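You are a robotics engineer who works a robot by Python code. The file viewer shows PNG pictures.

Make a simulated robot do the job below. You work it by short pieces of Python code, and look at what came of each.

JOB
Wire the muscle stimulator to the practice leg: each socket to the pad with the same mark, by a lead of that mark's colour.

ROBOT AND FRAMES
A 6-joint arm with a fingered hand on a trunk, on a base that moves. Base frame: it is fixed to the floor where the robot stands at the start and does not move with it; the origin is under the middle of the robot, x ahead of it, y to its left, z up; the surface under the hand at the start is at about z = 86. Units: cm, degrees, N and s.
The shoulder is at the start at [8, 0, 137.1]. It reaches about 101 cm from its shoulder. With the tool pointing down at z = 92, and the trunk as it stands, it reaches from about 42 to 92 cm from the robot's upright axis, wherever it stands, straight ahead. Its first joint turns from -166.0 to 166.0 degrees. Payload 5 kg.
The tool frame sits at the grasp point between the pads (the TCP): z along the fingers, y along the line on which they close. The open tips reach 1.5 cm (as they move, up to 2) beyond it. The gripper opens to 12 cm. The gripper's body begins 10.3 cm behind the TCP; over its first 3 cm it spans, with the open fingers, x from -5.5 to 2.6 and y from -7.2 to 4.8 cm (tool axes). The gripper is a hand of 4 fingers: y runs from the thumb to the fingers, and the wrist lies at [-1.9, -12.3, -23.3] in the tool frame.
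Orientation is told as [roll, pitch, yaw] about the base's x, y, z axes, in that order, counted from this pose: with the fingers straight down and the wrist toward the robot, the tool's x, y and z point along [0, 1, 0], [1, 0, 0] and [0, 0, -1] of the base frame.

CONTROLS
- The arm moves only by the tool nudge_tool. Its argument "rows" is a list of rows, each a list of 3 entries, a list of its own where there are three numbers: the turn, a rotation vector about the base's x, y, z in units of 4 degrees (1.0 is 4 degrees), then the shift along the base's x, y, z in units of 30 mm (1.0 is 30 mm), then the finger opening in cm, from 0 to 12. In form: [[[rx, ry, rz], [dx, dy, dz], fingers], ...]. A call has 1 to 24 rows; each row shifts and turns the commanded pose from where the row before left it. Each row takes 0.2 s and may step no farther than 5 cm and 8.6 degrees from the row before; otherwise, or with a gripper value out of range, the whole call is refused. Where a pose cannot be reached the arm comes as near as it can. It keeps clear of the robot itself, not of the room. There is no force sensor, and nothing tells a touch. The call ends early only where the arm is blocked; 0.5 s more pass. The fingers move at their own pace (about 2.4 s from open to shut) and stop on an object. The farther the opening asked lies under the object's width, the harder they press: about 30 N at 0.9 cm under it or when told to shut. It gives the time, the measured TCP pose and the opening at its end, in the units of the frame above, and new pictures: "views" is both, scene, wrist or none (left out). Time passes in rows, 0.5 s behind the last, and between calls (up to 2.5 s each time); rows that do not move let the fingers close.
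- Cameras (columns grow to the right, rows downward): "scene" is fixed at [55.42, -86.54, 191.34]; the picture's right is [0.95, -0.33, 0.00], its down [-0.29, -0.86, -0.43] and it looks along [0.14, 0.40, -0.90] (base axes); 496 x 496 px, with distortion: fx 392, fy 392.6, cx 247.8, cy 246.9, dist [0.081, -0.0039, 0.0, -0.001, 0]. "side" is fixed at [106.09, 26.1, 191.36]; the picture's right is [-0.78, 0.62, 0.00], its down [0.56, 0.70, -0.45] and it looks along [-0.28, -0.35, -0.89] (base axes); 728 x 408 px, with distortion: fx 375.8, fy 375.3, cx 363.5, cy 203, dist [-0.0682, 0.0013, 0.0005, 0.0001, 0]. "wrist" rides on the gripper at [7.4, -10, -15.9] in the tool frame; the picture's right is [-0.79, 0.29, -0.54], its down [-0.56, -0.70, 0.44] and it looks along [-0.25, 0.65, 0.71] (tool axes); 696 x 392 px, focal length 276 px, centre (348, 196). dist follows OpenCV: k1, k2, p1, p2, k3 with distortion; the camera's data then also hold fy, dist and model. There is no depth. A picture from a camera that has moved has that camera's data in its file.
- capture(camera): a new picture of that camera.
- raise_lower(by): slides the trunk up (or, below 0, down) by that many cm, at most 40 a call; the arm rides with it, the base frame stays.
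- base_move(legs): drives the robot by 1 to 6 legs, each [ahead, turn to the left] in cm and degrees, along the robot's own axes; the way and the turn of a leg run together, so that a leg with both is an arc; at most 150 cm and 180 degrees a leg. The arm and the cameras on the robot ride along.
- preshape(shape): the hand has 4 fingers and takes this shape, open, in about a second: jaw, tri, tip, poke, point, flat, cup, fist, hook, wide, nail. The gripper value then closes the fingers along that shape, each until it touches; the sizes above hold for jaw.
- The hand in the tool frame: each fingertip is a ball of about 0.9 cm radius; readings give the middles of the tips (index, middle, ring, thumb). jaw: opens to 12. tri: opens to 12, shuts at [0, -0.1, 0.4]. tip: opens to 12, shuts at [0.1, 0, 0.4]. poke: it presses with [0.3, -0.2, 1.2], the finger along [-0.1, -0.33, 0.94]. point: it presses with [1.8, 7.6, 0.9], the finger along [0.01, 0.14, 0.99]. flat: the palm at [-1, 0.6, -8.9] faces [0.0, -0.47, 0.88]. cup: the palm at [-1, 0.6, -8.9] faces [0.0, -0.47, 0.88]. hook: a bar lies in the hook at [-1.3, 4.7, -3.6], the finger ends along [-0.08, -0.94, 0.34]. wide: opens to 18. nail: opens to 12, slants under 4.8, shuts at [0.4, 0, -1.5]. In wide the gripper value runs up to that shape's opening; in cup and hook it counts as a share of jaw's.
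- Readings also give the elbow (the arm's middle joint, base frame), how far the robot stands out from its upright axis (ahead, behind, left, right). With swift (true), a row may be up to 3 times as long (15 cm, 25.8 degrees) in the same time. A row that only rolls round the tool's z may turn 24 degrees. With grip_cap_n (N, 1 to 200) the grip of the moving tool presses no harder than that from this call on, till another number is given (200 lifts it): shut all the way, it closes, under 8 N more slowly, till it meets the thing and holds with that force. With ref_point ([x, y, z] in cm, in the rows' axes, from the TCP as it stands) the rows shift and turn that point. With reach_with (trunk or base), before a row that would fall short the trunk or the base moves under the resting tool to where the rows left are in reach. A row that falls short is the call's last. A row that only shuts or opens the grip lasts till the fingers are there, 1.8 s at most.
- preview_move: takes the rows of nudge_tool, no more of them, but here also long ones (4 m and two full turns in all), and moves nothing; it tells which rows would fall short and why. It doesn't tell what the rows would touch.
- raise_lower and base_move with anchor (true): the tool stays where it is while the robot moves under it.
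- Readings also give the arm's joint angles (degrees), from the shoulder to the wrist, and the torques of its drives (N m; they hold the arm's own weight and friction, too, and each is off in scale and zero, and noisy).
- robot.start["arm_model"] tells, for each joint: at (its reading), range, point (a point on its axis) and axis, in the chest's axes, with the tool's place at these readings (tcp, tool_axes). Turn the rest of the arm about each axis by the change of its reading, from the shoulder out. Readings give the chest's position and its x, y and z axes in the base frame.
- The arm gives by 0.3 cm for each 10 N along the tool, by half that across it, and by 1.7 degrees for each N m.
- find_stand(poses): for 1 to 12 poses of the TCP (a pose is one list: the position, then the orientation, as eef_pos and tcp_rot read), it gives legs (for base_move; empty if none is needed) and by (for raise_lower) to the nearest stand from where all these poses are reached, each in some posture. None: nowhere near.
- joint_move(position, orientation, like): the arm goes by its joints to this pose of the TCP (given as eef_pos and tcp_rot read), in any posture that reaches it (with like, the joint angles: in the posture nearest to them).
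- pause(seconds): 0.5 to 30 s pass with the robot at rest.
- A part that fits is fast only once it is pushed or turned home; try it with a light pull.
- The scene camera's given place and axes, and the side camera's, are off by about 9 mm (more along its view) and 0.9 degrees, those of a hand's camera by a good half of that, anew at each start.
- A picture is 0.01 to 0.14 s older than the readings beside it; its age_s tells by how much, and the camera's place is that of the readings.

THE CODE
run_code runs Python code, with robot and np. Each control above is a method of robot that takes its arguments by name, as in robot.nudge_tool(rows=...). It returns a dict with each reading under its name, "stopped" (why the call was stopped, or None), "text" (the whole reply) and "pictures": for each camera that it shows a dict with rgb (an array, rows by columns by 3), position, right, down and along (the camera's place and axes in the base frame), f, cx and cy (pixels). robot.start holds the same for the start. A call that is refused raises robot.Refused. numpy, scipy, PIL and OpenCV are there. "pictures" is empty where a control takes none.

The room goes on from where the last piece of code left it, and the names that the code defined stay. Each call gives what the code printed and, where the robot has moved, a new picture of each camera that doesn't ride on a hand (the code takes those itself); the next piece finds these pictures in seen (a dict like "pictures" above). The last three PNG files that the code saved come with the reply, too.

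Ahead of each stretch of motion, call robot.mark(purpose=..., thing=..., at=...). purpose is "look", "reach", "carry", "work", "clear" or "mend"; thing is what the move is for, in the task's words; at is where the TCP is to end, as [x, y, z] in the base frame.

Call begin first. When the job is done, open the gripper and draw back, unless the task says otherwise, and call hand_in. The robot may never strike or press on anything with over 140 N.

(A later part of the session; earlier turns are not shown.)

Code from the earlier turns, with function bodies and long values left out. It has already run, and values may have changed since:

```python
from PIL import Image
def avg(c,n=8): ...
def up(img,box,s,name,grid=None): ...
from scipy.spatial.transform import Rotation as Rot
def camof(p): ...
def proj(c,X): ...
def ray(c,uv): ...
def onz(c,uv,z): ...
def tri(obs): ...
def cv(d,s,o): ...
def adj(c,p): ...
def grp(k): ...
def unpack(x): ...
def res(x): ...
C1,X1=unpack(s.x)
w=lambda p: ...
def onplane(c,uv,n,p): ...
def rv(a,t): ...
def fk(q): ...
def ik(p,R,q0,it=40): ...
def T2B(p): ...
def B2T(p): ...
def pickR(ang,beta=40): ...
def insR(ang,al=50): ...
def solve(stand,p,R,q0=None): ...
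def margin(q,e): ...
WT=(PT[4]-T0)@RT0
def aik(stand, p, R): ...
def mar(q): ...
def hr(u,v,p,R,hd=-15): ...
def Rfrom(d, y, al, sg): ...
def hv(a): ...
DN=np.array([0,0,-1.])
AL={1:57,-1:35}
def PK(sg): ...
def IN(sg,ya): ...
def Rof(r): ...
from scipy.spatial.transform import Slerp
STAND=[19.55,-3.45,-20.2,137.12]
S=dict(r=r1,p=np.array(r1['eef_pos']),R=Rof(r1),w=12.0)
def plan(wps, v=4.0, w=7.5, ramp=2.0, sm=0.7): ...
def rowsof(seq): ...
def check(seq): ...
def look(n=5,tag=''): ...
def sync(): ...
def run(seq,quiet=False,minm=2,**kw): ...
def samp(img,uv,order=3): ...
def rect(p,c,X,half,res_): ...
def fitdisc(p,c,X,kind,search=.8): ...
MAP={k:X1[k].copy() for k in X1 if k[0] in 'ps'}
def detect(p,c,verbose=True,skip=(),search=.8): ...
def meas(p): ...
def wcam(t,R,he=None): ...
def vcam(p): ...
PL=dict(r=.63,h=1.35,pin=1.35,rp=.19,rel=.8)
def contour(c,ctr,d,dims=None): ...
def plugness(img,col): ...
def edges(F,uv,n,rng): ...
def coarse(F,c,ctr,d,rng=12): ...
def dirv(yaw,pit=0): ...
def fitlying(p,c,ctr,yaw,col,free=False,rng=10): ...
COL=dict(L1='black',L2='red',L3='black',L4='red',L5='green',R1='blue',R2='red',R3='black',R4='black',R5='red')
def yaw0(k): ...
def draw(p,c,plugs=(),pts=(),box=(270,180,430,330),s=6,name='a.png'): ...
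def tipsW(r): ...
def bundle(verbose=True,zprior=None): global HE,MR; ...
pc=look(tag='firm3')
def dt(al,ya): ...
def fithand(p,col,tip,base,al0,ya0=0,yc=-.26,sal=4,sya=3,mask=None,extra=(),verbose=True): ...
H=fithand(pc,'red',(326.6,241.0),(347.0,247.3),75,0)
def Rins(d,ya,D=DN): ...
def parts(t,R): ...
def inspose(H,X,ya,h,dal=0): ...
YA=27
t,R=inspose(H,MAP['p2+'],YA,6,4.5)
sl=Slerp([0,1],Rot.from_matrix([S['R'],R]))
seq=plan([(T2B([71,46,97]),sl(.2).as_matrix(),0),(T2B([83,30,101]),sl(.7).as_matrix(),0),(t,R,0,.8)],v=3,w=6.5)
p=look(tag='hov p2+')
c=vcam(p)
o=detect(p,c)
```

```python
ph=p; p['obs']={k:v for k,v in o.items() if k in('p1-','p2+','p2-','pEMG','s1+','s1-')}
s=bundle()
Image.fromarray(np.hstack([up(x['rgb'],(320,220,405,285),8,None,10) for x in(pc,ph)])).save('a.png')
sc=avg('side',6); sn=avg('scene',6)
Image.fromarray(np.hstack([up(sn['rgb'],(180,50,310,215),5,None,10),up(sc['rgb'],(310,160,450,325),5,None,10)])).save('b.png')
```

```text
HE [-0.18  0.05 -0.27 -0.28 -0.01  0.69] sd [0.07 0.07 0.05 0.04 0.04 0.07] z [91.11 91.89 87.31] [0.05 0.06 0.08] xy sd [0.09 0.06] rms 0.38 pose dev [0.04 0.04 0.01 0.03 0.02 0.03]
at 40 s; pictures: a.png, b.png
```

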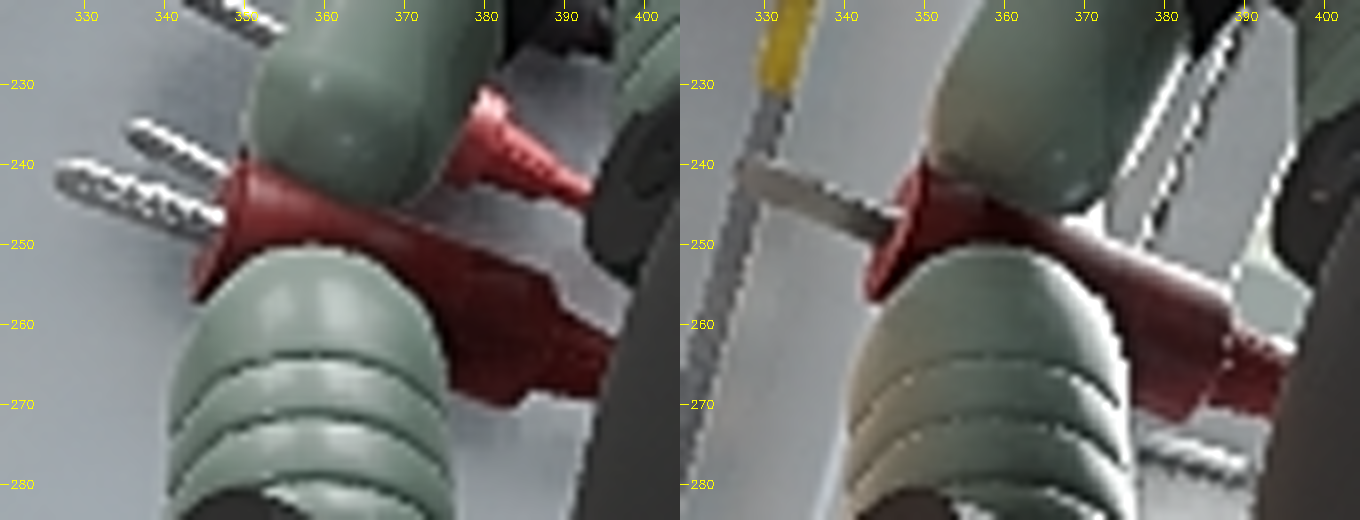

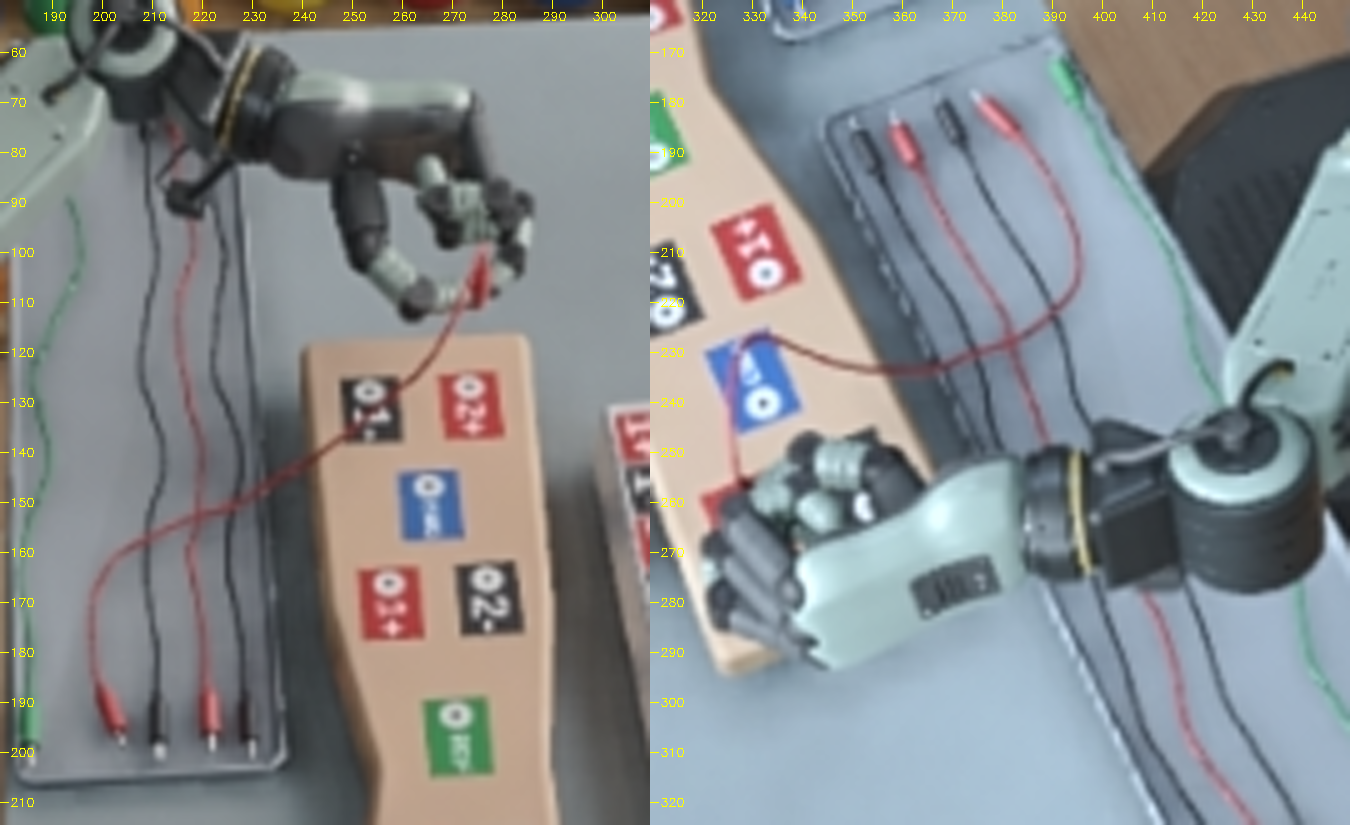

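```python
H=fithand(ph,'red',(326.7,240.6),(346.0,248.3),73,-4,sal=4,sya=2.5)
def bias(p):  # measured pose of the hand less the commanded one
    t,R=p.get('pose') or meas(p); return t-p['cmd'][0], R@p['cmd'][1].T
def cmdfor(t,R,b): return t-b[0], b[1].T@R
b=bias(ph); print(B2T(b[0]),np.degrees(Rot.from_matrix(b[1]).as_rotvec()))
t,R=cmdfor(*inspose(H,MAP['p2+'],YA,.5,3),b); print(parts(t,R))
r=run(plan([(t,R,0)],v=1.5,ramp=2))
p=look(tag='near p2+'); c=vcam(p); t,R=meas(p)
print('tip',B2T(t+R@H['tip']-MAP['p2+']))
_=draw(p,c,[(t+R@H['c'],R@H['d'])],[MAP[k] for k in MAP if k[0] in'ps'],(280,190,410,310),8)
```

```text
in hand [-0.3  -0.23 -1.07 76.44 -3.27] sd [0.03 0.04 0.07 2.09 1.22] tip [ 2.37 -0.38 -0.43] n 9 res [-0.25 -0.24 -0.1   0.53  0.04  0.86  0.29]
[ 0.09 -0.04  0.09] [0.19 0.03 0.17]
{'cam': [73.8, 32.9, 90.4], 'wrist': [70.6, 35.0, 101.4], 'flange': [76.9, 32.2, 100.0], 'idxMCP': [90.7, 30.3, 94.8], 'thumbMCP': [83.2, 27.0, 94.8], 'thumbDIP': [87.0, 21.3, 93.7], 'idxPIP': [94.1, 27.0, 94.3]}
t 42.0 tab [91.84 21.29 93.73] err [0.02 0.01 0.05] [0.58 0.26 0.49] w 0.43 tips [0.47, 0.96, -1.48] [0.32, -1.57, -1.66] trunk 137.21
tip [-0.13  0.09  0.48]
at 42 s; pictures: scene, side, a.png
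```

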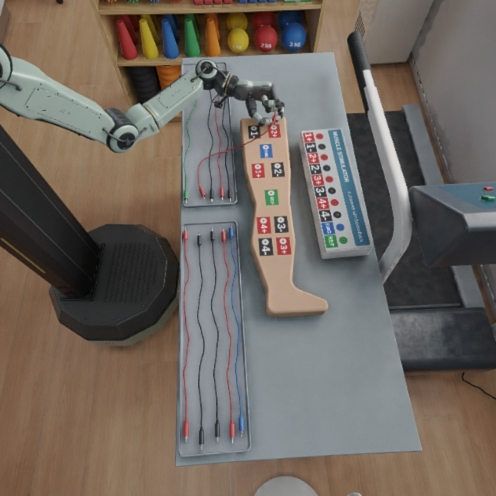

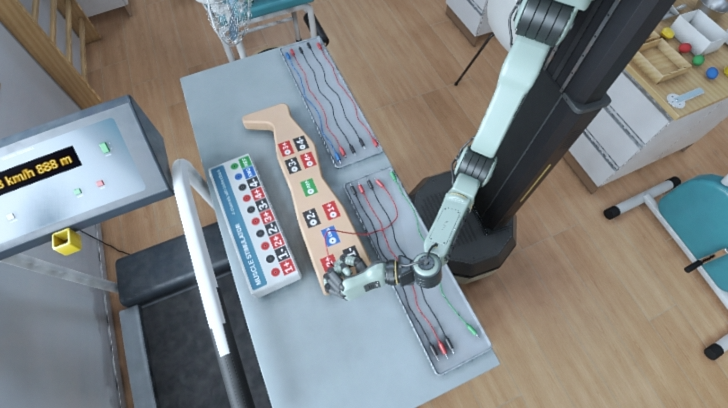

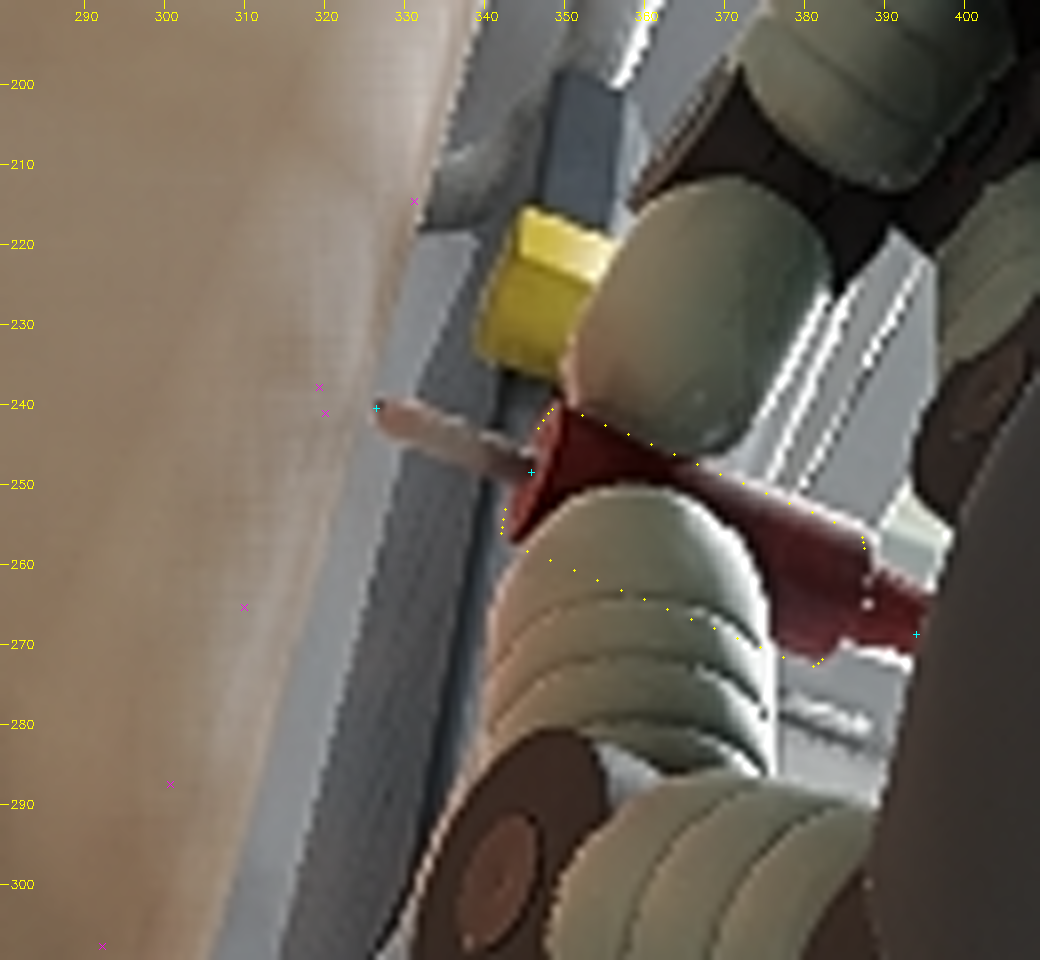

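```python
robot.mark(purpose='work',thing='press red plug into pad 2+',at=(S['p']+[0,0,-1.9]).tolist())
print(r['joint torques'])
p0=S['p']+T2B([.09,-.06,0]); R0=S['R']
r=run([(p0+[0,0,-.2],R0,0),(p0+[0,0,-.55],R0,0),(p0+[0,0,-.9],R0,0),(p0+[0,0,-1.2],R0,0)]); print(r['joint torques'])
p1=look(tag='in1 p2+'); c=vcam(p1); t,R=meas(p1)
print('tip',B2T(t+R@H['tip']-MAP['p2+']))
_=draw(p1,c,[(t+R@H['c'],R@H['d'])],[MAP['p2+']],(310,210,410,290),8)
```

```text
[-0.16, 16.02, 1.05, 10.7, -2.34, 0.39, 0.06]
t 43.3 tab [92.05 21.23 92.79] err [0.14 0.01 0.31] [0.58 0.03 0.49] w 0.4 tips [0.49, 1.11, -1.42] [0.17, -1.43, -1.69] trunk 137.22
[0.13, 13.96, 1.11, 9.93, -1.15, 0.21, 0.09]
tip [ 0.11  0.05 -0.51]
at 43 s; pictures: scene, side, a.png
```

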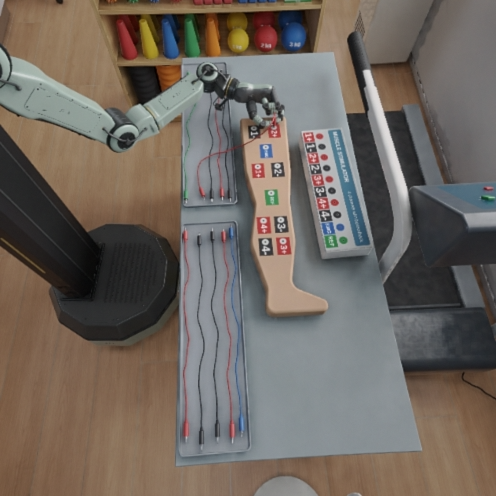

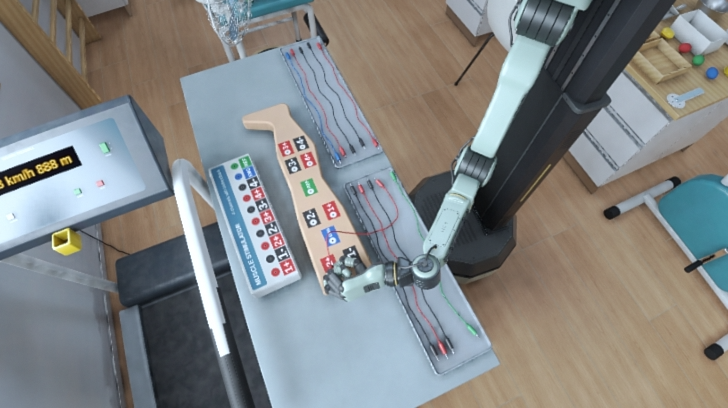

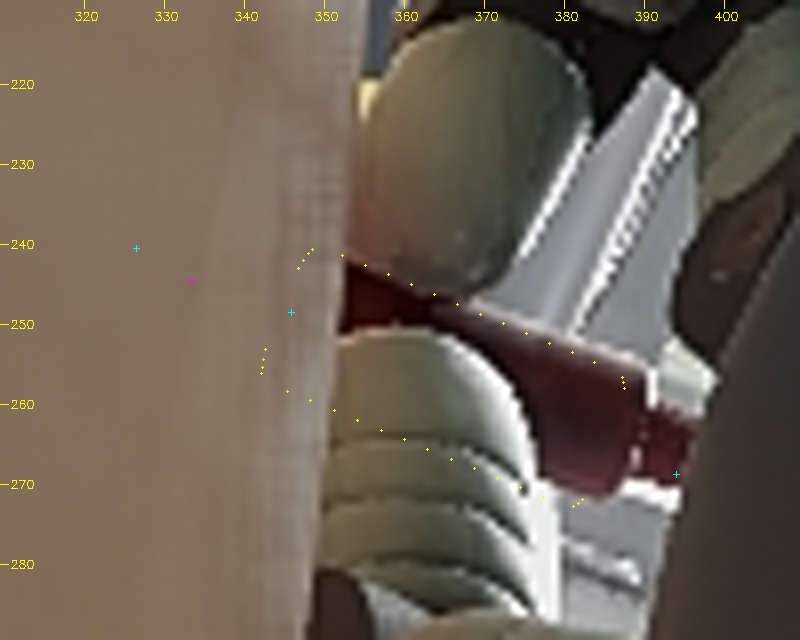

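```python
p0=S['p'].copy()+T2B([-.05,0,0])
r=run([(p0+[0,0,-.25],R0,0),(p0+[0,0,-.5],R0,0),(p0+[0,0,-.7],R0,0)]); print(r['joint torques'])
p2=look(tag='in2 p2+'); c=vcam(p2); t,R=meas(p2)
print('tip',B2T(t+R@H['tip']-MAP['p2+']))
_=draw(p2,c,[(t+R@H['c'],R@H['d'])],[MAP['p2+']],(310,210,410,290),8)
sn=avg('scene',6); _=up(sn['rgb'],(235,85,300,145),12,'b.png',10)
```

```text
t 44.3 tab [92.   21.28 92.27] err [0.14 0.06 0.49] [ 0.71 -0.01  0.4 ] w 0.39 tips [0.49, 1.11, -1.42] [0.17, -1.43, -1.69] trunk 137.15
[-0.61, 13.02, 1.27, 7.75, -0.23, 0.1, 0.22]
tip [ 0.05  0.04 -0.99]
at 44 s; pictures: scene, side, a.png, b.png
```

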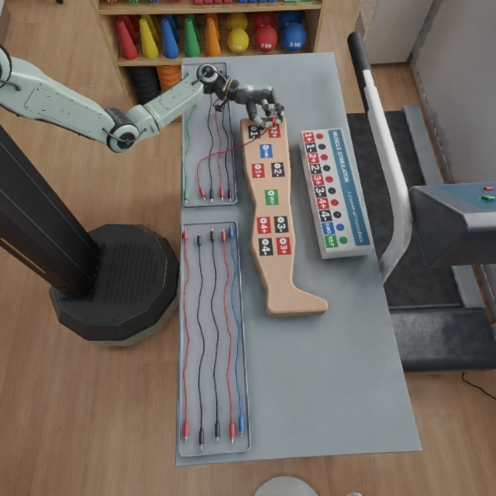

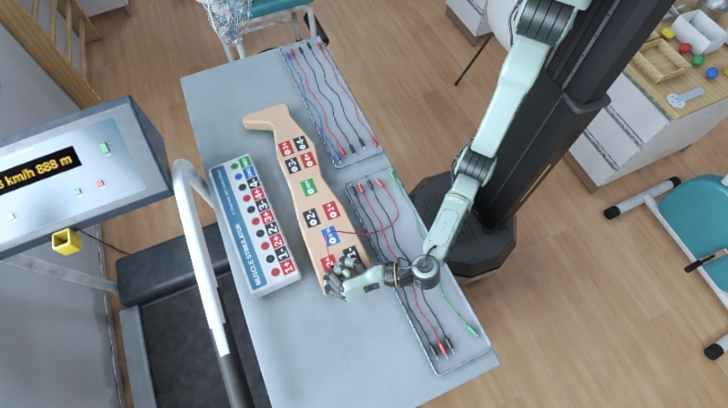

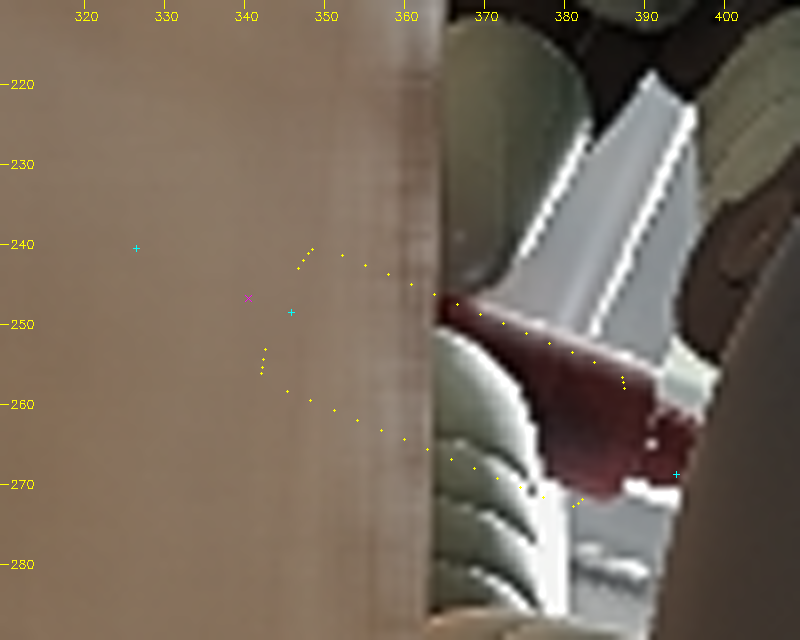

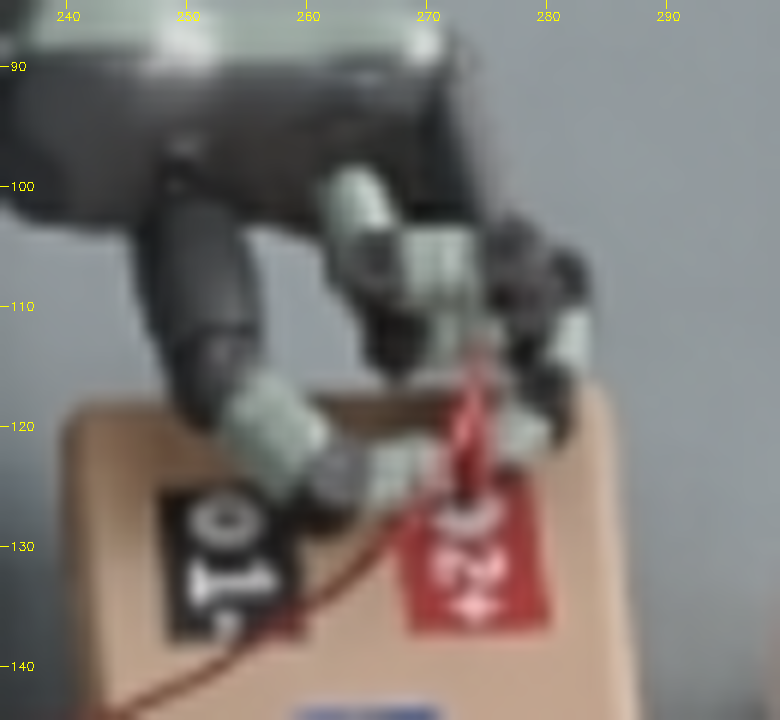

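```python
p0=S['p'].copy()+T2B([.05,0,.42])
r=run([(p0,R0,0),(p0,R0,1.7),(p0+[0,0,.5],R0,1.7),(p0+[0,0,1.0],R0,1.7)],grip_cap_n=22); print(r['joint torques'])
p3=look(tag='regrip p2+'); c=vcam(p3); t,R=meas(p3)
Xp=MAP['p2+']
_=draw(p3,c,[(Xp+[0,0,PL['h']],DN)],[Xp,Xp+[0,0,2.74+.64]],(310,210,410,290),8)
sn=avg('scene',6); _=up(sn['rgb'],(235,85,300,145),12,'b.png',10)
```

```text
t 46.3 tab [92.   21.37 93.23] err [0.09 0.16 0.03] [0.58 0.26 0.39] w 1.97 tips [0.42, 1.73, -1.55] [0.31, -1.88, -1.71] trunk 137.15
[-0.27, 16.05, 0.93, 11.01, -2.31, 0.25, 0.01]
at 46 s; pictures: scene, side, a.png, b.png
```

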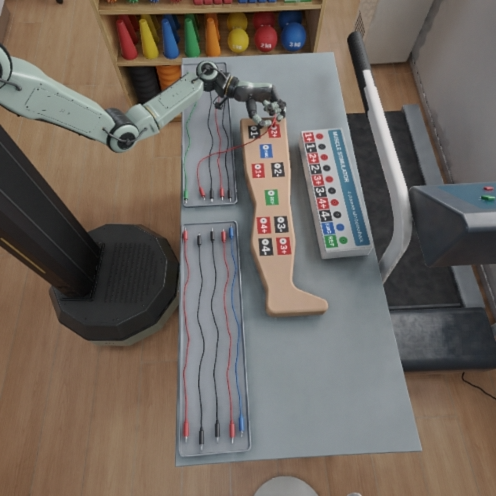

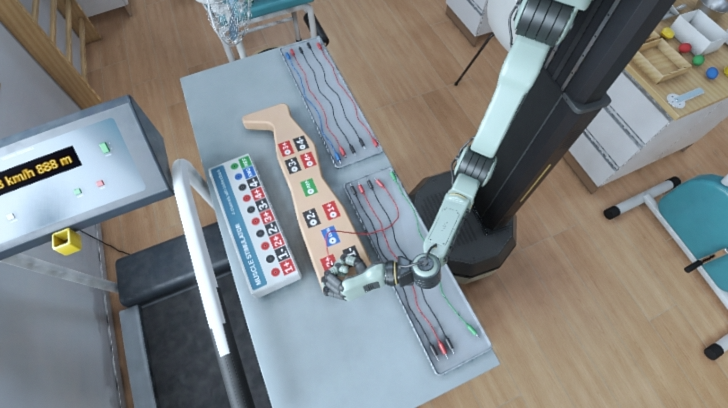

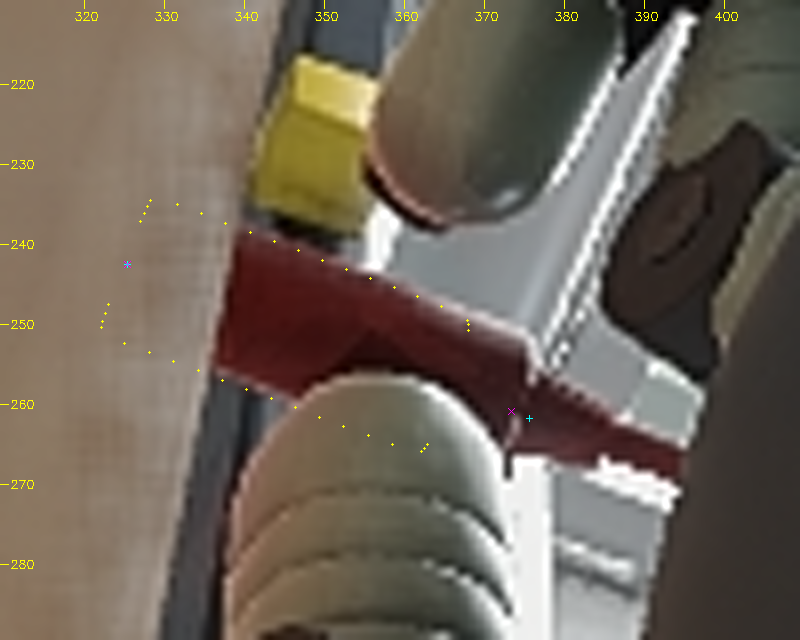

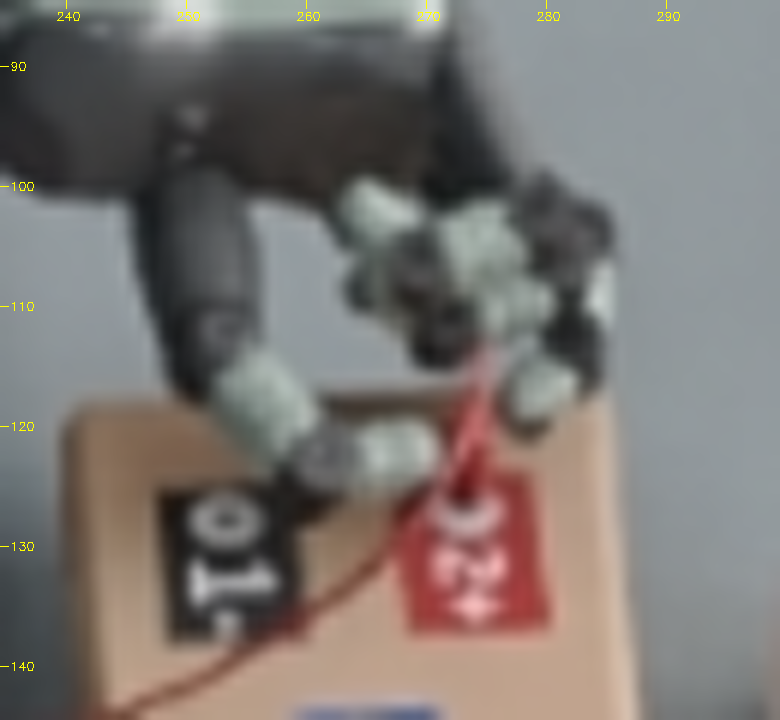

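```python
PINCH=np.array([.38,-.22,-1.45])
e=t+R@PINCH-Xp; print(B2T(e))
p0=S['p']-np.r_[e[:2],0]*.8
r=run([(p0,R0,1.7),(p0,R0,0)],grip_cap_n=22); print(r['joint torques'])
p4=look(tag='regripped')
r=run([(p0+[0,0,-z],R0,0) for z in(.3,.65,1.0,1.3)]); print(r['joint torques'])
p5=look(tag='home?'); ims=[]
for x in(p4,p5):
    c=vcam(x); ims.append(draw(x,c,[(Xp+[0,0,PL['h']],DN)],[Xp],(325,220,405,285),8,None))
Image.fromarray(np.hstack(ims)).save('a.png')
```

```text
[-0.07  0.49  2.23]
t 47.5 tab [91.99 20.99 93.04] err [ 0.02  0.17 -0.16] [0.58 0.26 0.39] w 0.84 tips [0.52, 1.03, -1.58] [0.34, -1.3, -1.84] trunk 137.15
[-0.13, 15.85, 1.04, 10.8, -2.42, 0.3, 0.04]
t 48.6 tab [92.08 21.03 92.48] err [0.11 0.21 0.58] [ 0.81 -0.19  0.4 ] w 0.52 tips [0.52, 1.12, -1.53] [0.07, -1.29, -1.8] trunk 137.11
[0.37, 11.01, 0.88, 6.33, 0.74, -0.1, 0.24]
at 49 s; pictures: scene, side, a.png
```

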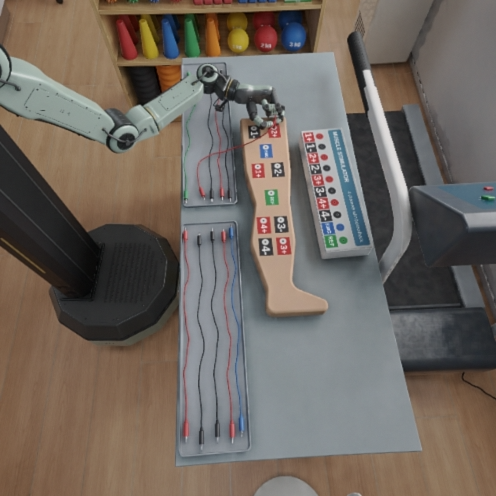

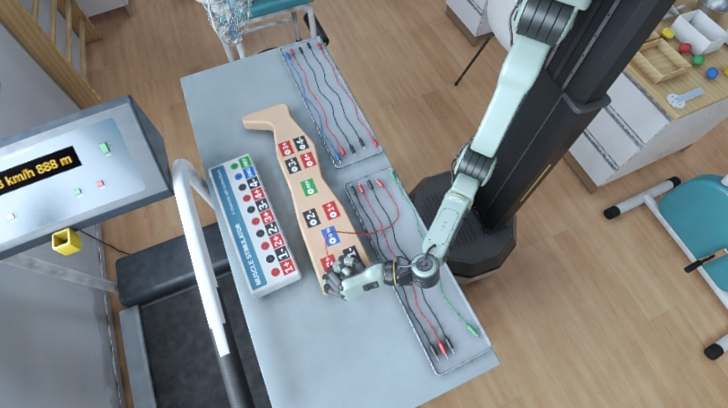

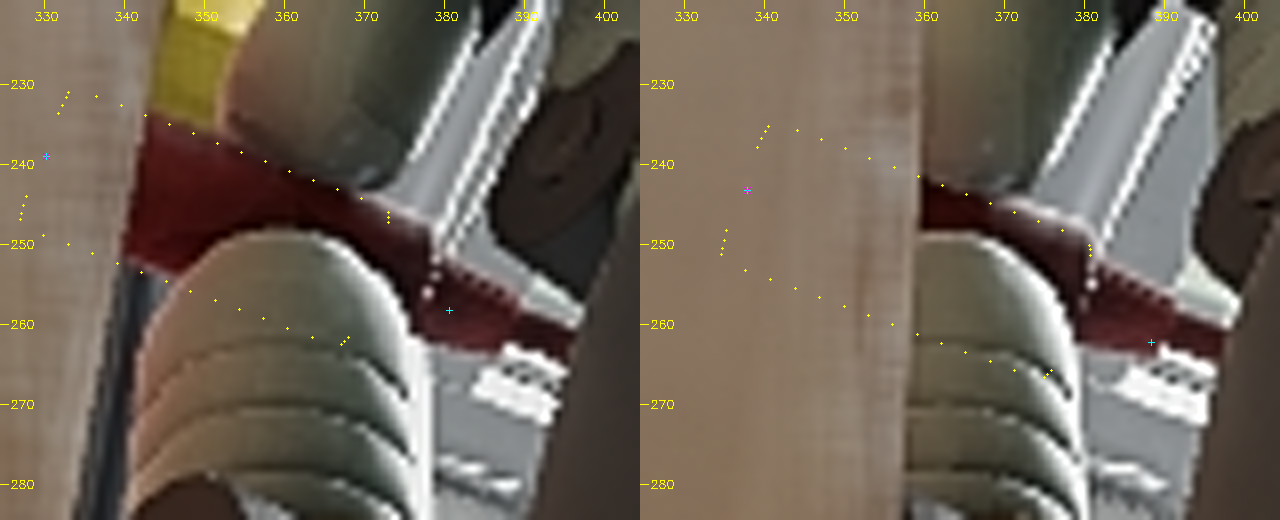

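```python
p0=S['p'].copy()
r=run([(p0+[0,0,-.35],R0,0)]); print(r['joint torques'])
p6=look(tag='home!')
r=run([(p0+[0,0,z],R0,0) for z in(.2,.6,.9)]); print(r['joint torques'])
p7=look(tag='pull'); ims=[]
for x in(p6,p7):
    c=vcam(x); ims.append(draw(x,c,[(Xp+[0,0,PL['h']],DN)],[Xp],(325,220,405,285),8,None))
Image.fromarray(np.hstack(ims)).save('a.png')
```

```text
t 49.1 tab [92.01 20.91 92.36] err [0.05 0.09 0.81] [ 0.98 -0.32  0.4 ] w 0.52 tips [0.52, 1.12, -1.53] [0.07, -1.29, -1.8] trunk 137.17
[0.28, 9.79, 1.16, 4.46, 1.89, -0.11, 0.31]
t 50.0 tab [91.94 20.93 92.54] err [-0.03  0.11 -0.26] [0.49 0.21 0.39] w 0.51 tips [0.43, 0.97, -1.45] [0.3, -1.3, -1.7] trunk 137.16
[0.93, 17.17, 1.0, 13.01, -3.87, 0.2, -0.15]
at 50 s; pictures: scene, side, a.png
```

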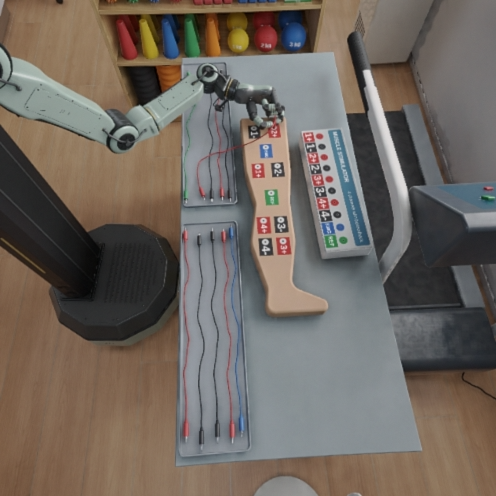

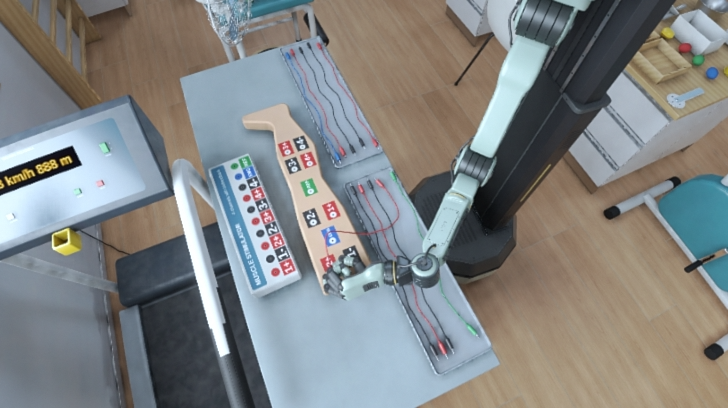

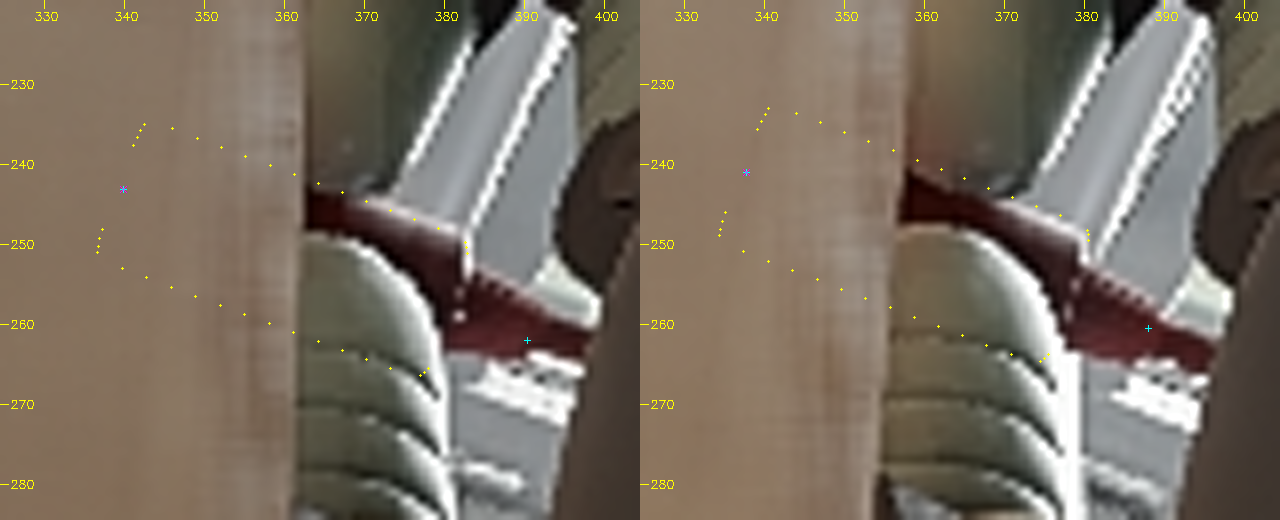

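```python
ZP=MAP['L1f'][2]
def fixfit(k,guess,yaw,col,cams=('scene','side'),imgs=None,show=True):
    out=[]
    for cn in cams:
        p=imgs[cn]; c=C1[cn]; F=plugness(p['f32'],col)
        if col=='black': F=np.clip((np.percentile(p['f32'].max(2)[int(proj(c,guess)[0,1])-8:int(proj(c,guess)[0,1])+8,int(proj(c,guess)[0,0])-8:int(proj(c,guess)[0,0])+8],70)-p['f32'].max(2))/70,-.2,1.5)
        best=None; A=np.array([(a,b) for a in np.linspace(-1.2,1.2,7) for b in(-.3,0,.3)]); B=np.array([(a,b) for a in np.linspace(-1.2,1.2,5) for b in(-.95,.95)]+[(1.85,-.4),(1.85,.4),(1.85,0),(-1.9,.65),(-1.9,-.65)])
        def sc(x):
            d=dirv(x[2]); e=dirv(x[2]+90); ctr=np.r_[x[:2],guess[2]]
            g=lambda M:samp(F,proj(c,ctr+np.outer(M[:,0],d)+np.outer(M[:,1],e)),1)
            return -(g(A).mean()-g(B).mean())
        from scipy.optimize import minimize
        cand=[np.r_[guess[:2]+T2B([a,b,0])[:2],yaw+dy] for a in(-.6,0,.6) for b in(-.8,0,.8) for dy in(-12,0,12)]
        x0=min(cand,key=sc); m=minimize(sc,x0,method='Nelder-Mead',options=dict(initial_simplex=np.vstack([x0,x0+np.diag([.2,.2,5])]),xatol=.01,fatol=1e-4))
        out.append(m.x); 
        if show: print(k,cn,B2T(np.r_[m.x[:2],0])[:2],round(m.x[2],1),round(-m.fun,2))
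    x=np.mean(out,0); return np.r_[x[:2],guess[2]],x[2]
IM={k:avg(k,6) for k in('scene','side')}
g=onz(C1['scene'],[(202,191.5)],ZP)[0]
cL,yL=fixfit('L4n',g,-70,'red',imgs=IM)
for k in('L3n','L5n'): fixfit(k,MAP[k],-90,COL[k[:2]],imgs=IM)
AL[-1]=35
def pickpose(ctr,yaw,sg,al,back,dz=0,side=0,dyaw=0,pin=np.array([0.38,-0.08,-1.6])):
    y=yaw+dyaw; R=Rfrom(dirv(y),hv(y-90*sg),al,sg); g=ctr-back*dirv(yaw)+side*R[:,1]+[0,0,dz]
    return g-R@pin,R
t,R=pickpose(cL,yL,-1,35,.5); hov=t-R[:,2]*3+[0,0,3.5]
print(parts(t,R),aik(STAND,t,R))
robot.mark(purpose='clear',thing='red plug in pad 2+',at=(S['p']+[0,0,4]).tolist())
p0=S['p']+[0,0,-.2]; zb=np.r_[R0[:2,2],0]; zb/=np.linalg.norm(zb)
r=run([(p0,R0,0),(p0,R0,2.4)],grip_cap_n=12)
robot.mark(purpose='reach',thing='other plug of the red lead',at=t.tolist())
sl=Slerp([0,1],Rot.from_matrix([R0,R]))
seq=plan([(p0-2.5*zb+[0,0,1],R0,2.4,.5),(T2B([84,28,99]),sl(.3).as_matrix(),2.4),(T2B([68,20,98]),sl(.8).as_matrix(),2.4),(hov,R,2.4,.8)],v=3.5); print(check(seq))
r=run(seq)
p=look(tag='hov L4n'); c=vcam(p)
_=draw(p,c,[(cL,dirv(yL))]+[(MAP[k],dirv(-90)) for k in('L3n','L5n','L2n','L1n')],[],(220,150,420,350),5)
```

```text
L4n scene [66.7   0.71] -73.5 0.6
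L4n side [66.74  0.58] -73.7 0.61
L3n scene [69.59 -0.22] -91.6 0.76
L3n side [69.52 -0.12] -89.6 0.77
L5n scene [61.58  0.27] -95.6 0.45
L5n side [61.61 -0.13] -91.4 0.56
{'cam': [51.3, 14.2, 90.1], 'wrist': [50.2, 13.4, 101.7], 'flange': [55.6, 10.3, 98.4], 'idxMCP': [67.9, 8.1, 90.3], 'thumbMCP': [60.0, 6.0, 90.9], 'thumbDIP': [62.4, 0.4, 87.6], 'idxPIP': [70.4, 4.6, 88.3]} [-34.13 -17.02 121.21 -54.26 -71.36  -4.85]
t 51.6 tab [91.99 20.79 92.64] err [ 0.03 -0.03  0.04] [0.4  0.17 0.38] w 2.51 tips [0.35, 2.27, -1.37] [0.15, -2.18, -1.7] trunk 137.08
(19, 'margin', np.float64(17.5), 'min|q6|', 64, 'maxstep', 7)
t 55.9 tab [66.49  2.15 91.92] err [ 0.1   0.11 -0.  ] [ 0.32 -0.01  0.4 ] w 2.5 tips [0.35, 2.27, -1.37] [0.15, -2.18, -1.7] trunk 137.08
at 56 s; pictures: scene, side, a.png
```

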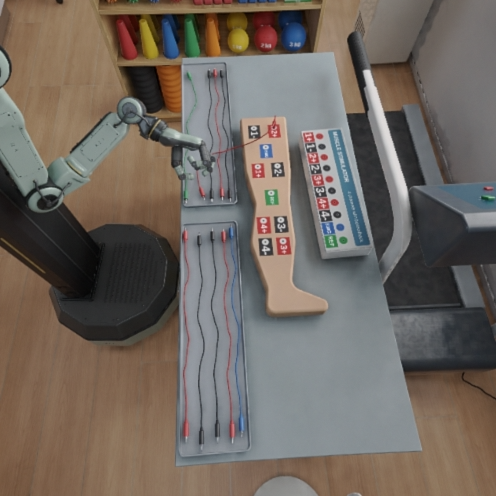

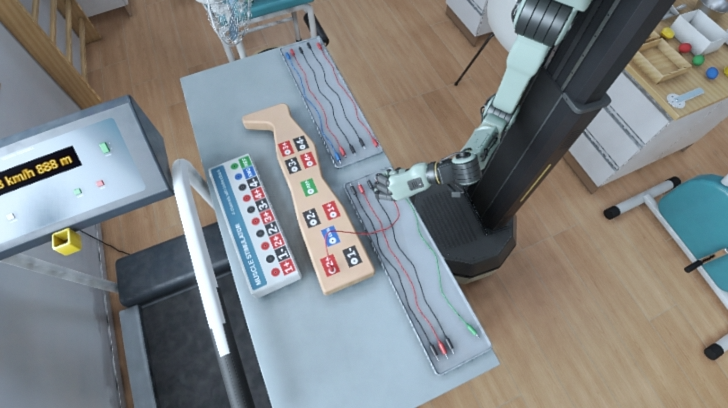

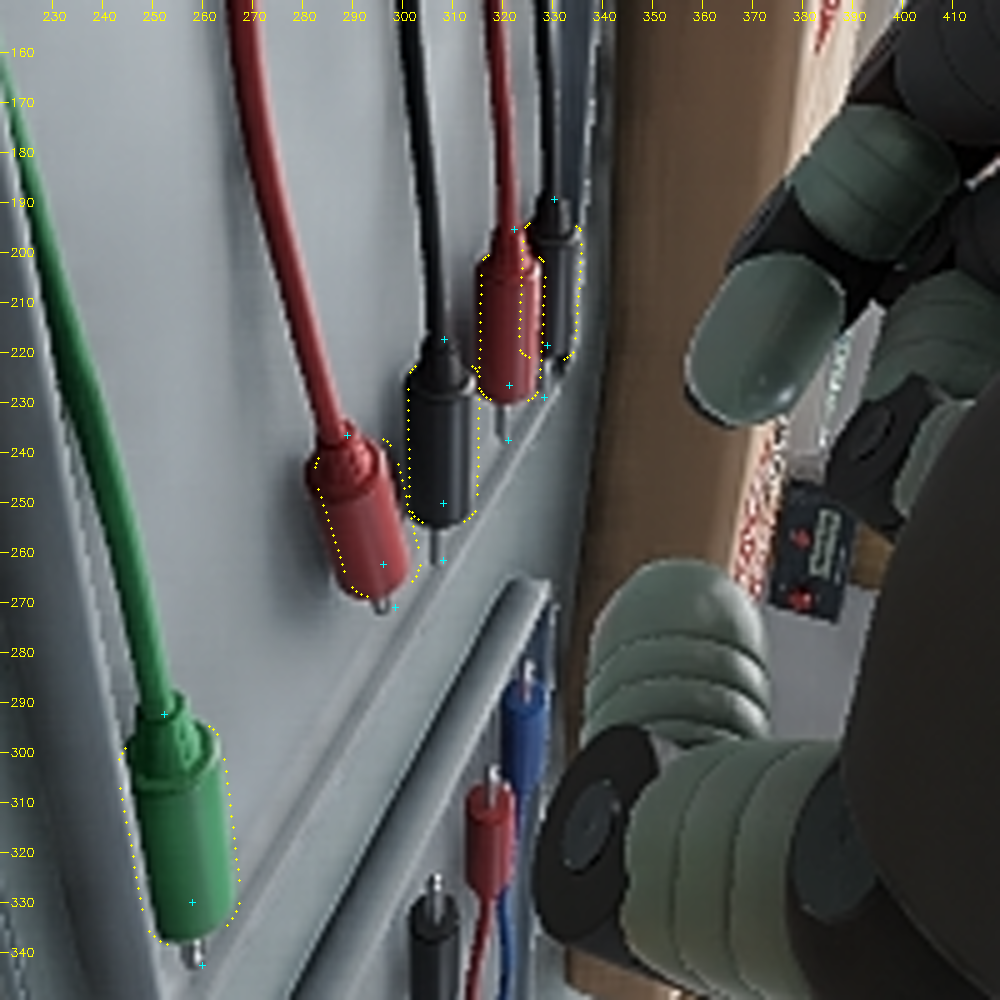

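```python
def fitall(p,d,rng=6):
    c=vcam(p); out={}
    for k,(g,y) in d.items():
        f=fitlying(p,c,np.r_[g[:2],ZP],y,COL[k[:2]],False,rng); out[k]=(f['c'],f['yaw']); print(k,B2T(f['c'])[:2],round(f['yaw'],1),f['n'],round(f['rms'],2))
    return out
F_=fitall(p,{'L4n':(cL,yL),'L3n':(MAP['L3n'],-90),'L5n':(MAP['L5n'],-92)})
cL=(F_['L4n'][0]*2+cL)/3; yL=(F_['L4n'][1]+yL)/2
def rolled(t,R,axis,ang,pin=np.array([0.38,-0.08,-1.6])):
    Q=rv(axis,ang); c_=t+R@pin; return c_-Q@R@pin,Q@R
b=bias(p)
t,R=pickpose(cL,yL,-1,35,.2,.8,dyaw=-4); t,R=rolled(t,R,hv(yL+180),5); print(parts(t,R))
t,R=cmdfor(t,R,b)
robot.mark(purpose='work',thing='slide the red plug clear of its neighbours',at=(t+T2B([0,3,0])).tolist())
seq=plan([(t+[0,0,1.2],R,2.0),(t,R,1.9,.5)],v=1.8); seq+=[(t,R,0)]
r=run(seq,grip_cap_n=5); print(r['joint torques'],tipsW(r))
pa=look(tag='high pinch')
t2=t+T2B([.1,3.2,0])
r=run(plan([(t2,R,0)],v=1.2,ramp=1)); print(r['joint torques'],tipsW(r))
pb=look(tag='dragged')
Image.fromarray(np.hstack([up(x['rgb'],(300,170,410,320),6,None,10) for x in(pa,pb)])).save('a.png')
```

```text
L4n [66.41  0.88] -72.2 35 0.16
L3n [69.26  0.15] -96.3 34 0.44
L5n [61.37  0.19] -89.9 19 0.1
{'cam': [52.3, 15.0, 91.7], 'wrist': [52.1, 14.6, 103.4], 'flange': [57.0, 11.1, 99.8], 'idxMCP': [68.5, 7.9, 90.8], 'thumbMCP': [60.5, 6.3, 92.1], 'thumbDIP': [62.3, 0.5, 88.8], 'idxPIP': [70.6, 4.2, 88.7]}
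t 58.9 tab [66.91 -0.49 87.56] err [0.15 0.1  0.08] [ 0.64 -0.22  0.2 ] w 0.21 tips [0.57, 0.81, -1.42] [0.32, -1.46, -1.63] trunk 137.08
[0.03, 3.8, 1.07, 9.86, -1.72, 0.58, 0.06] [[67.39  1.15 87.84]
 [65.2   0.68 88.35]]
t 60.3 tab [66.96  2.67 87.6 ] err [0.1  0.06 0.12] [ 0.54 -0.24  0.21] w 0.15 tips [0.47, 0.79, -1.45] [0.21, -1.4, -1.57] trunk 137.09
[0.18, 4.91, 0.96, 9.85, -1.19, 0.53, 0.04] [[67.44  4.28 87.98]
 [65.35  3.75 88.44]]
at 60 s; pictures: scene, side, a.png
```

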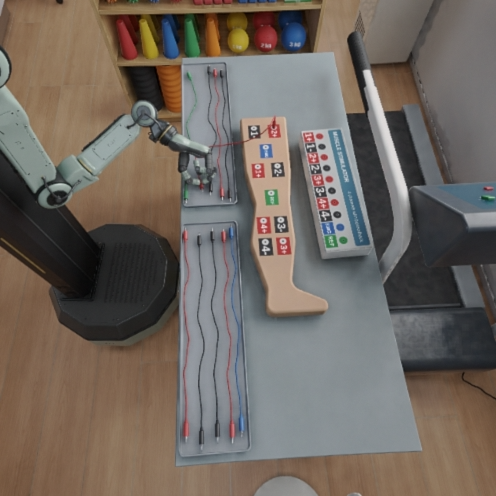

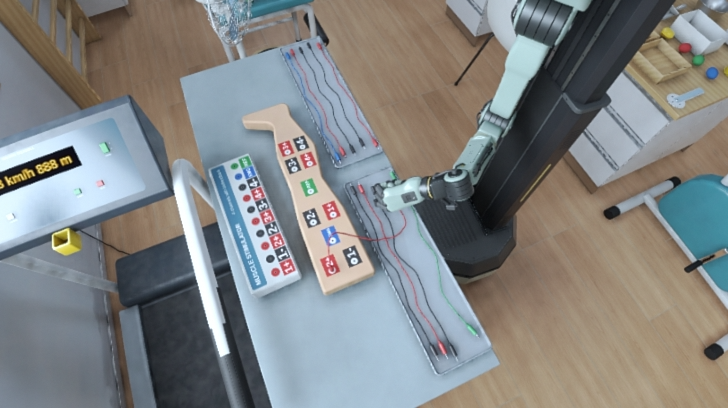

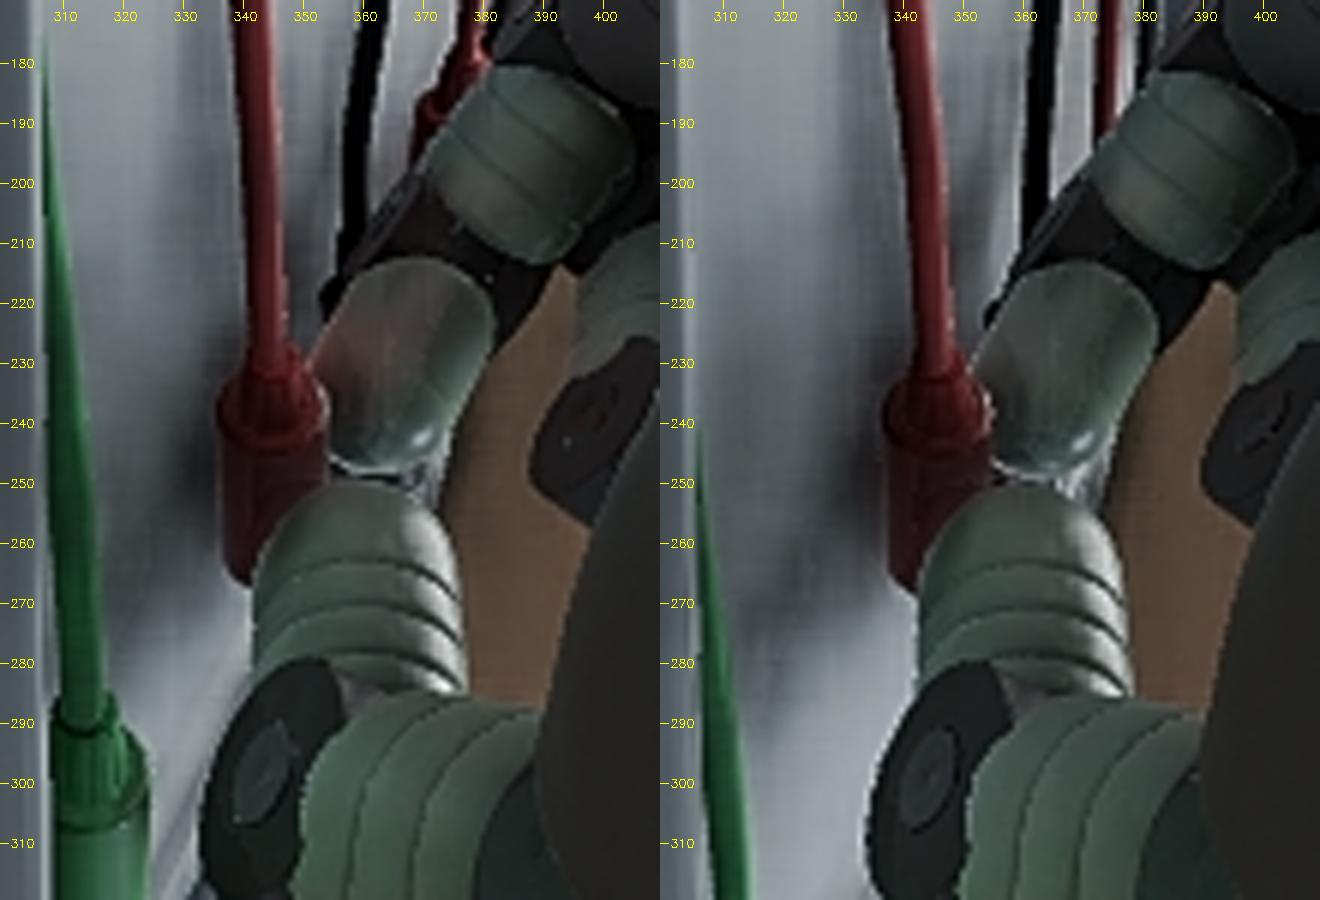

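```python
c=vcam(pb)
f=fitlying(pb,c,cL+T2B([.1,3.2,0]),yL,'red',False,6); print(B2T(f['c']),f['yaw'],f['n'],f['rms'])
print('black rear',B2T(onz(c,[(354,221)],ZP-.1)),'cord',B2T(onz(c,[(362,205),(362.7,175)],ZP-.2)))
cL,yL=f['c'],f['yaw']; b=bias(pb)
t,R=pickpose(cL,yL,-1,35,.55,.05,side=-.1,dyaw=-3); print(parts(t,R))
t,R=cmdfor(t,R,(b[0]*[1,1,0],b[1]))
robot.mark(purpose='reach',thing='other plug of the red lead',at=t.tolist())
seq=[(S['p'],S['R'],1.9)]+plan([(t,R,1.9)],v=.5,w=2.5,ramp=1); seq=[(a,b_,1.9) for a,b_,w in seq]
r=run(seq); print(r['joint torques'],tipsW(r))
pa=look(tag='down L4n'); c=vcam(pa)
_=draw(pa,c,[(cL,dirv(yL))],[],(300,170,420,330),6)
sn=avg('scene',6); _=up(sn['rgb'],(170,55,250,215),6,'b.png',10)
```

```text
[65.93  4.7  87.31] -60.67164528237166 11 0.10101405446000081
black rear [[67.52  5.24 87.21]] cord [[69.45  5.22 87.11]
 [68.6   8.15 87.11]]
{'cam': [48.3, 15.4, 90.1], 'wrist': [47.3, 14.4, 101.7], 'flange': [53.2, 12.3, 98.5], 'idxMCP': [65.7, 12.2, 90.4], 'thumbMCP': [58.3, 8.8, 90.9], 'thumbDIP': [61.6, 3.7, 87.7], 'idxPIP': [68.8, 9.2, 88.4]}
t 62.8 tab [66.43  3.56 87.02] err [ 0.23 -0.2   0.27] [ 0.22  0.9  -3.22] w 2.0 tips [0.45, 1.83, -1.52] [0.36, -2.04, -1.66] trunk 137.08
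[0.3, 3.61, 0.87, 10.7, -1.83, 0.58, 0.04] [[67.54  5.65 87.49]
 [63.96  4.21 87.73]]
at 63 s; pictures: scene, side, a.png, b.png
```

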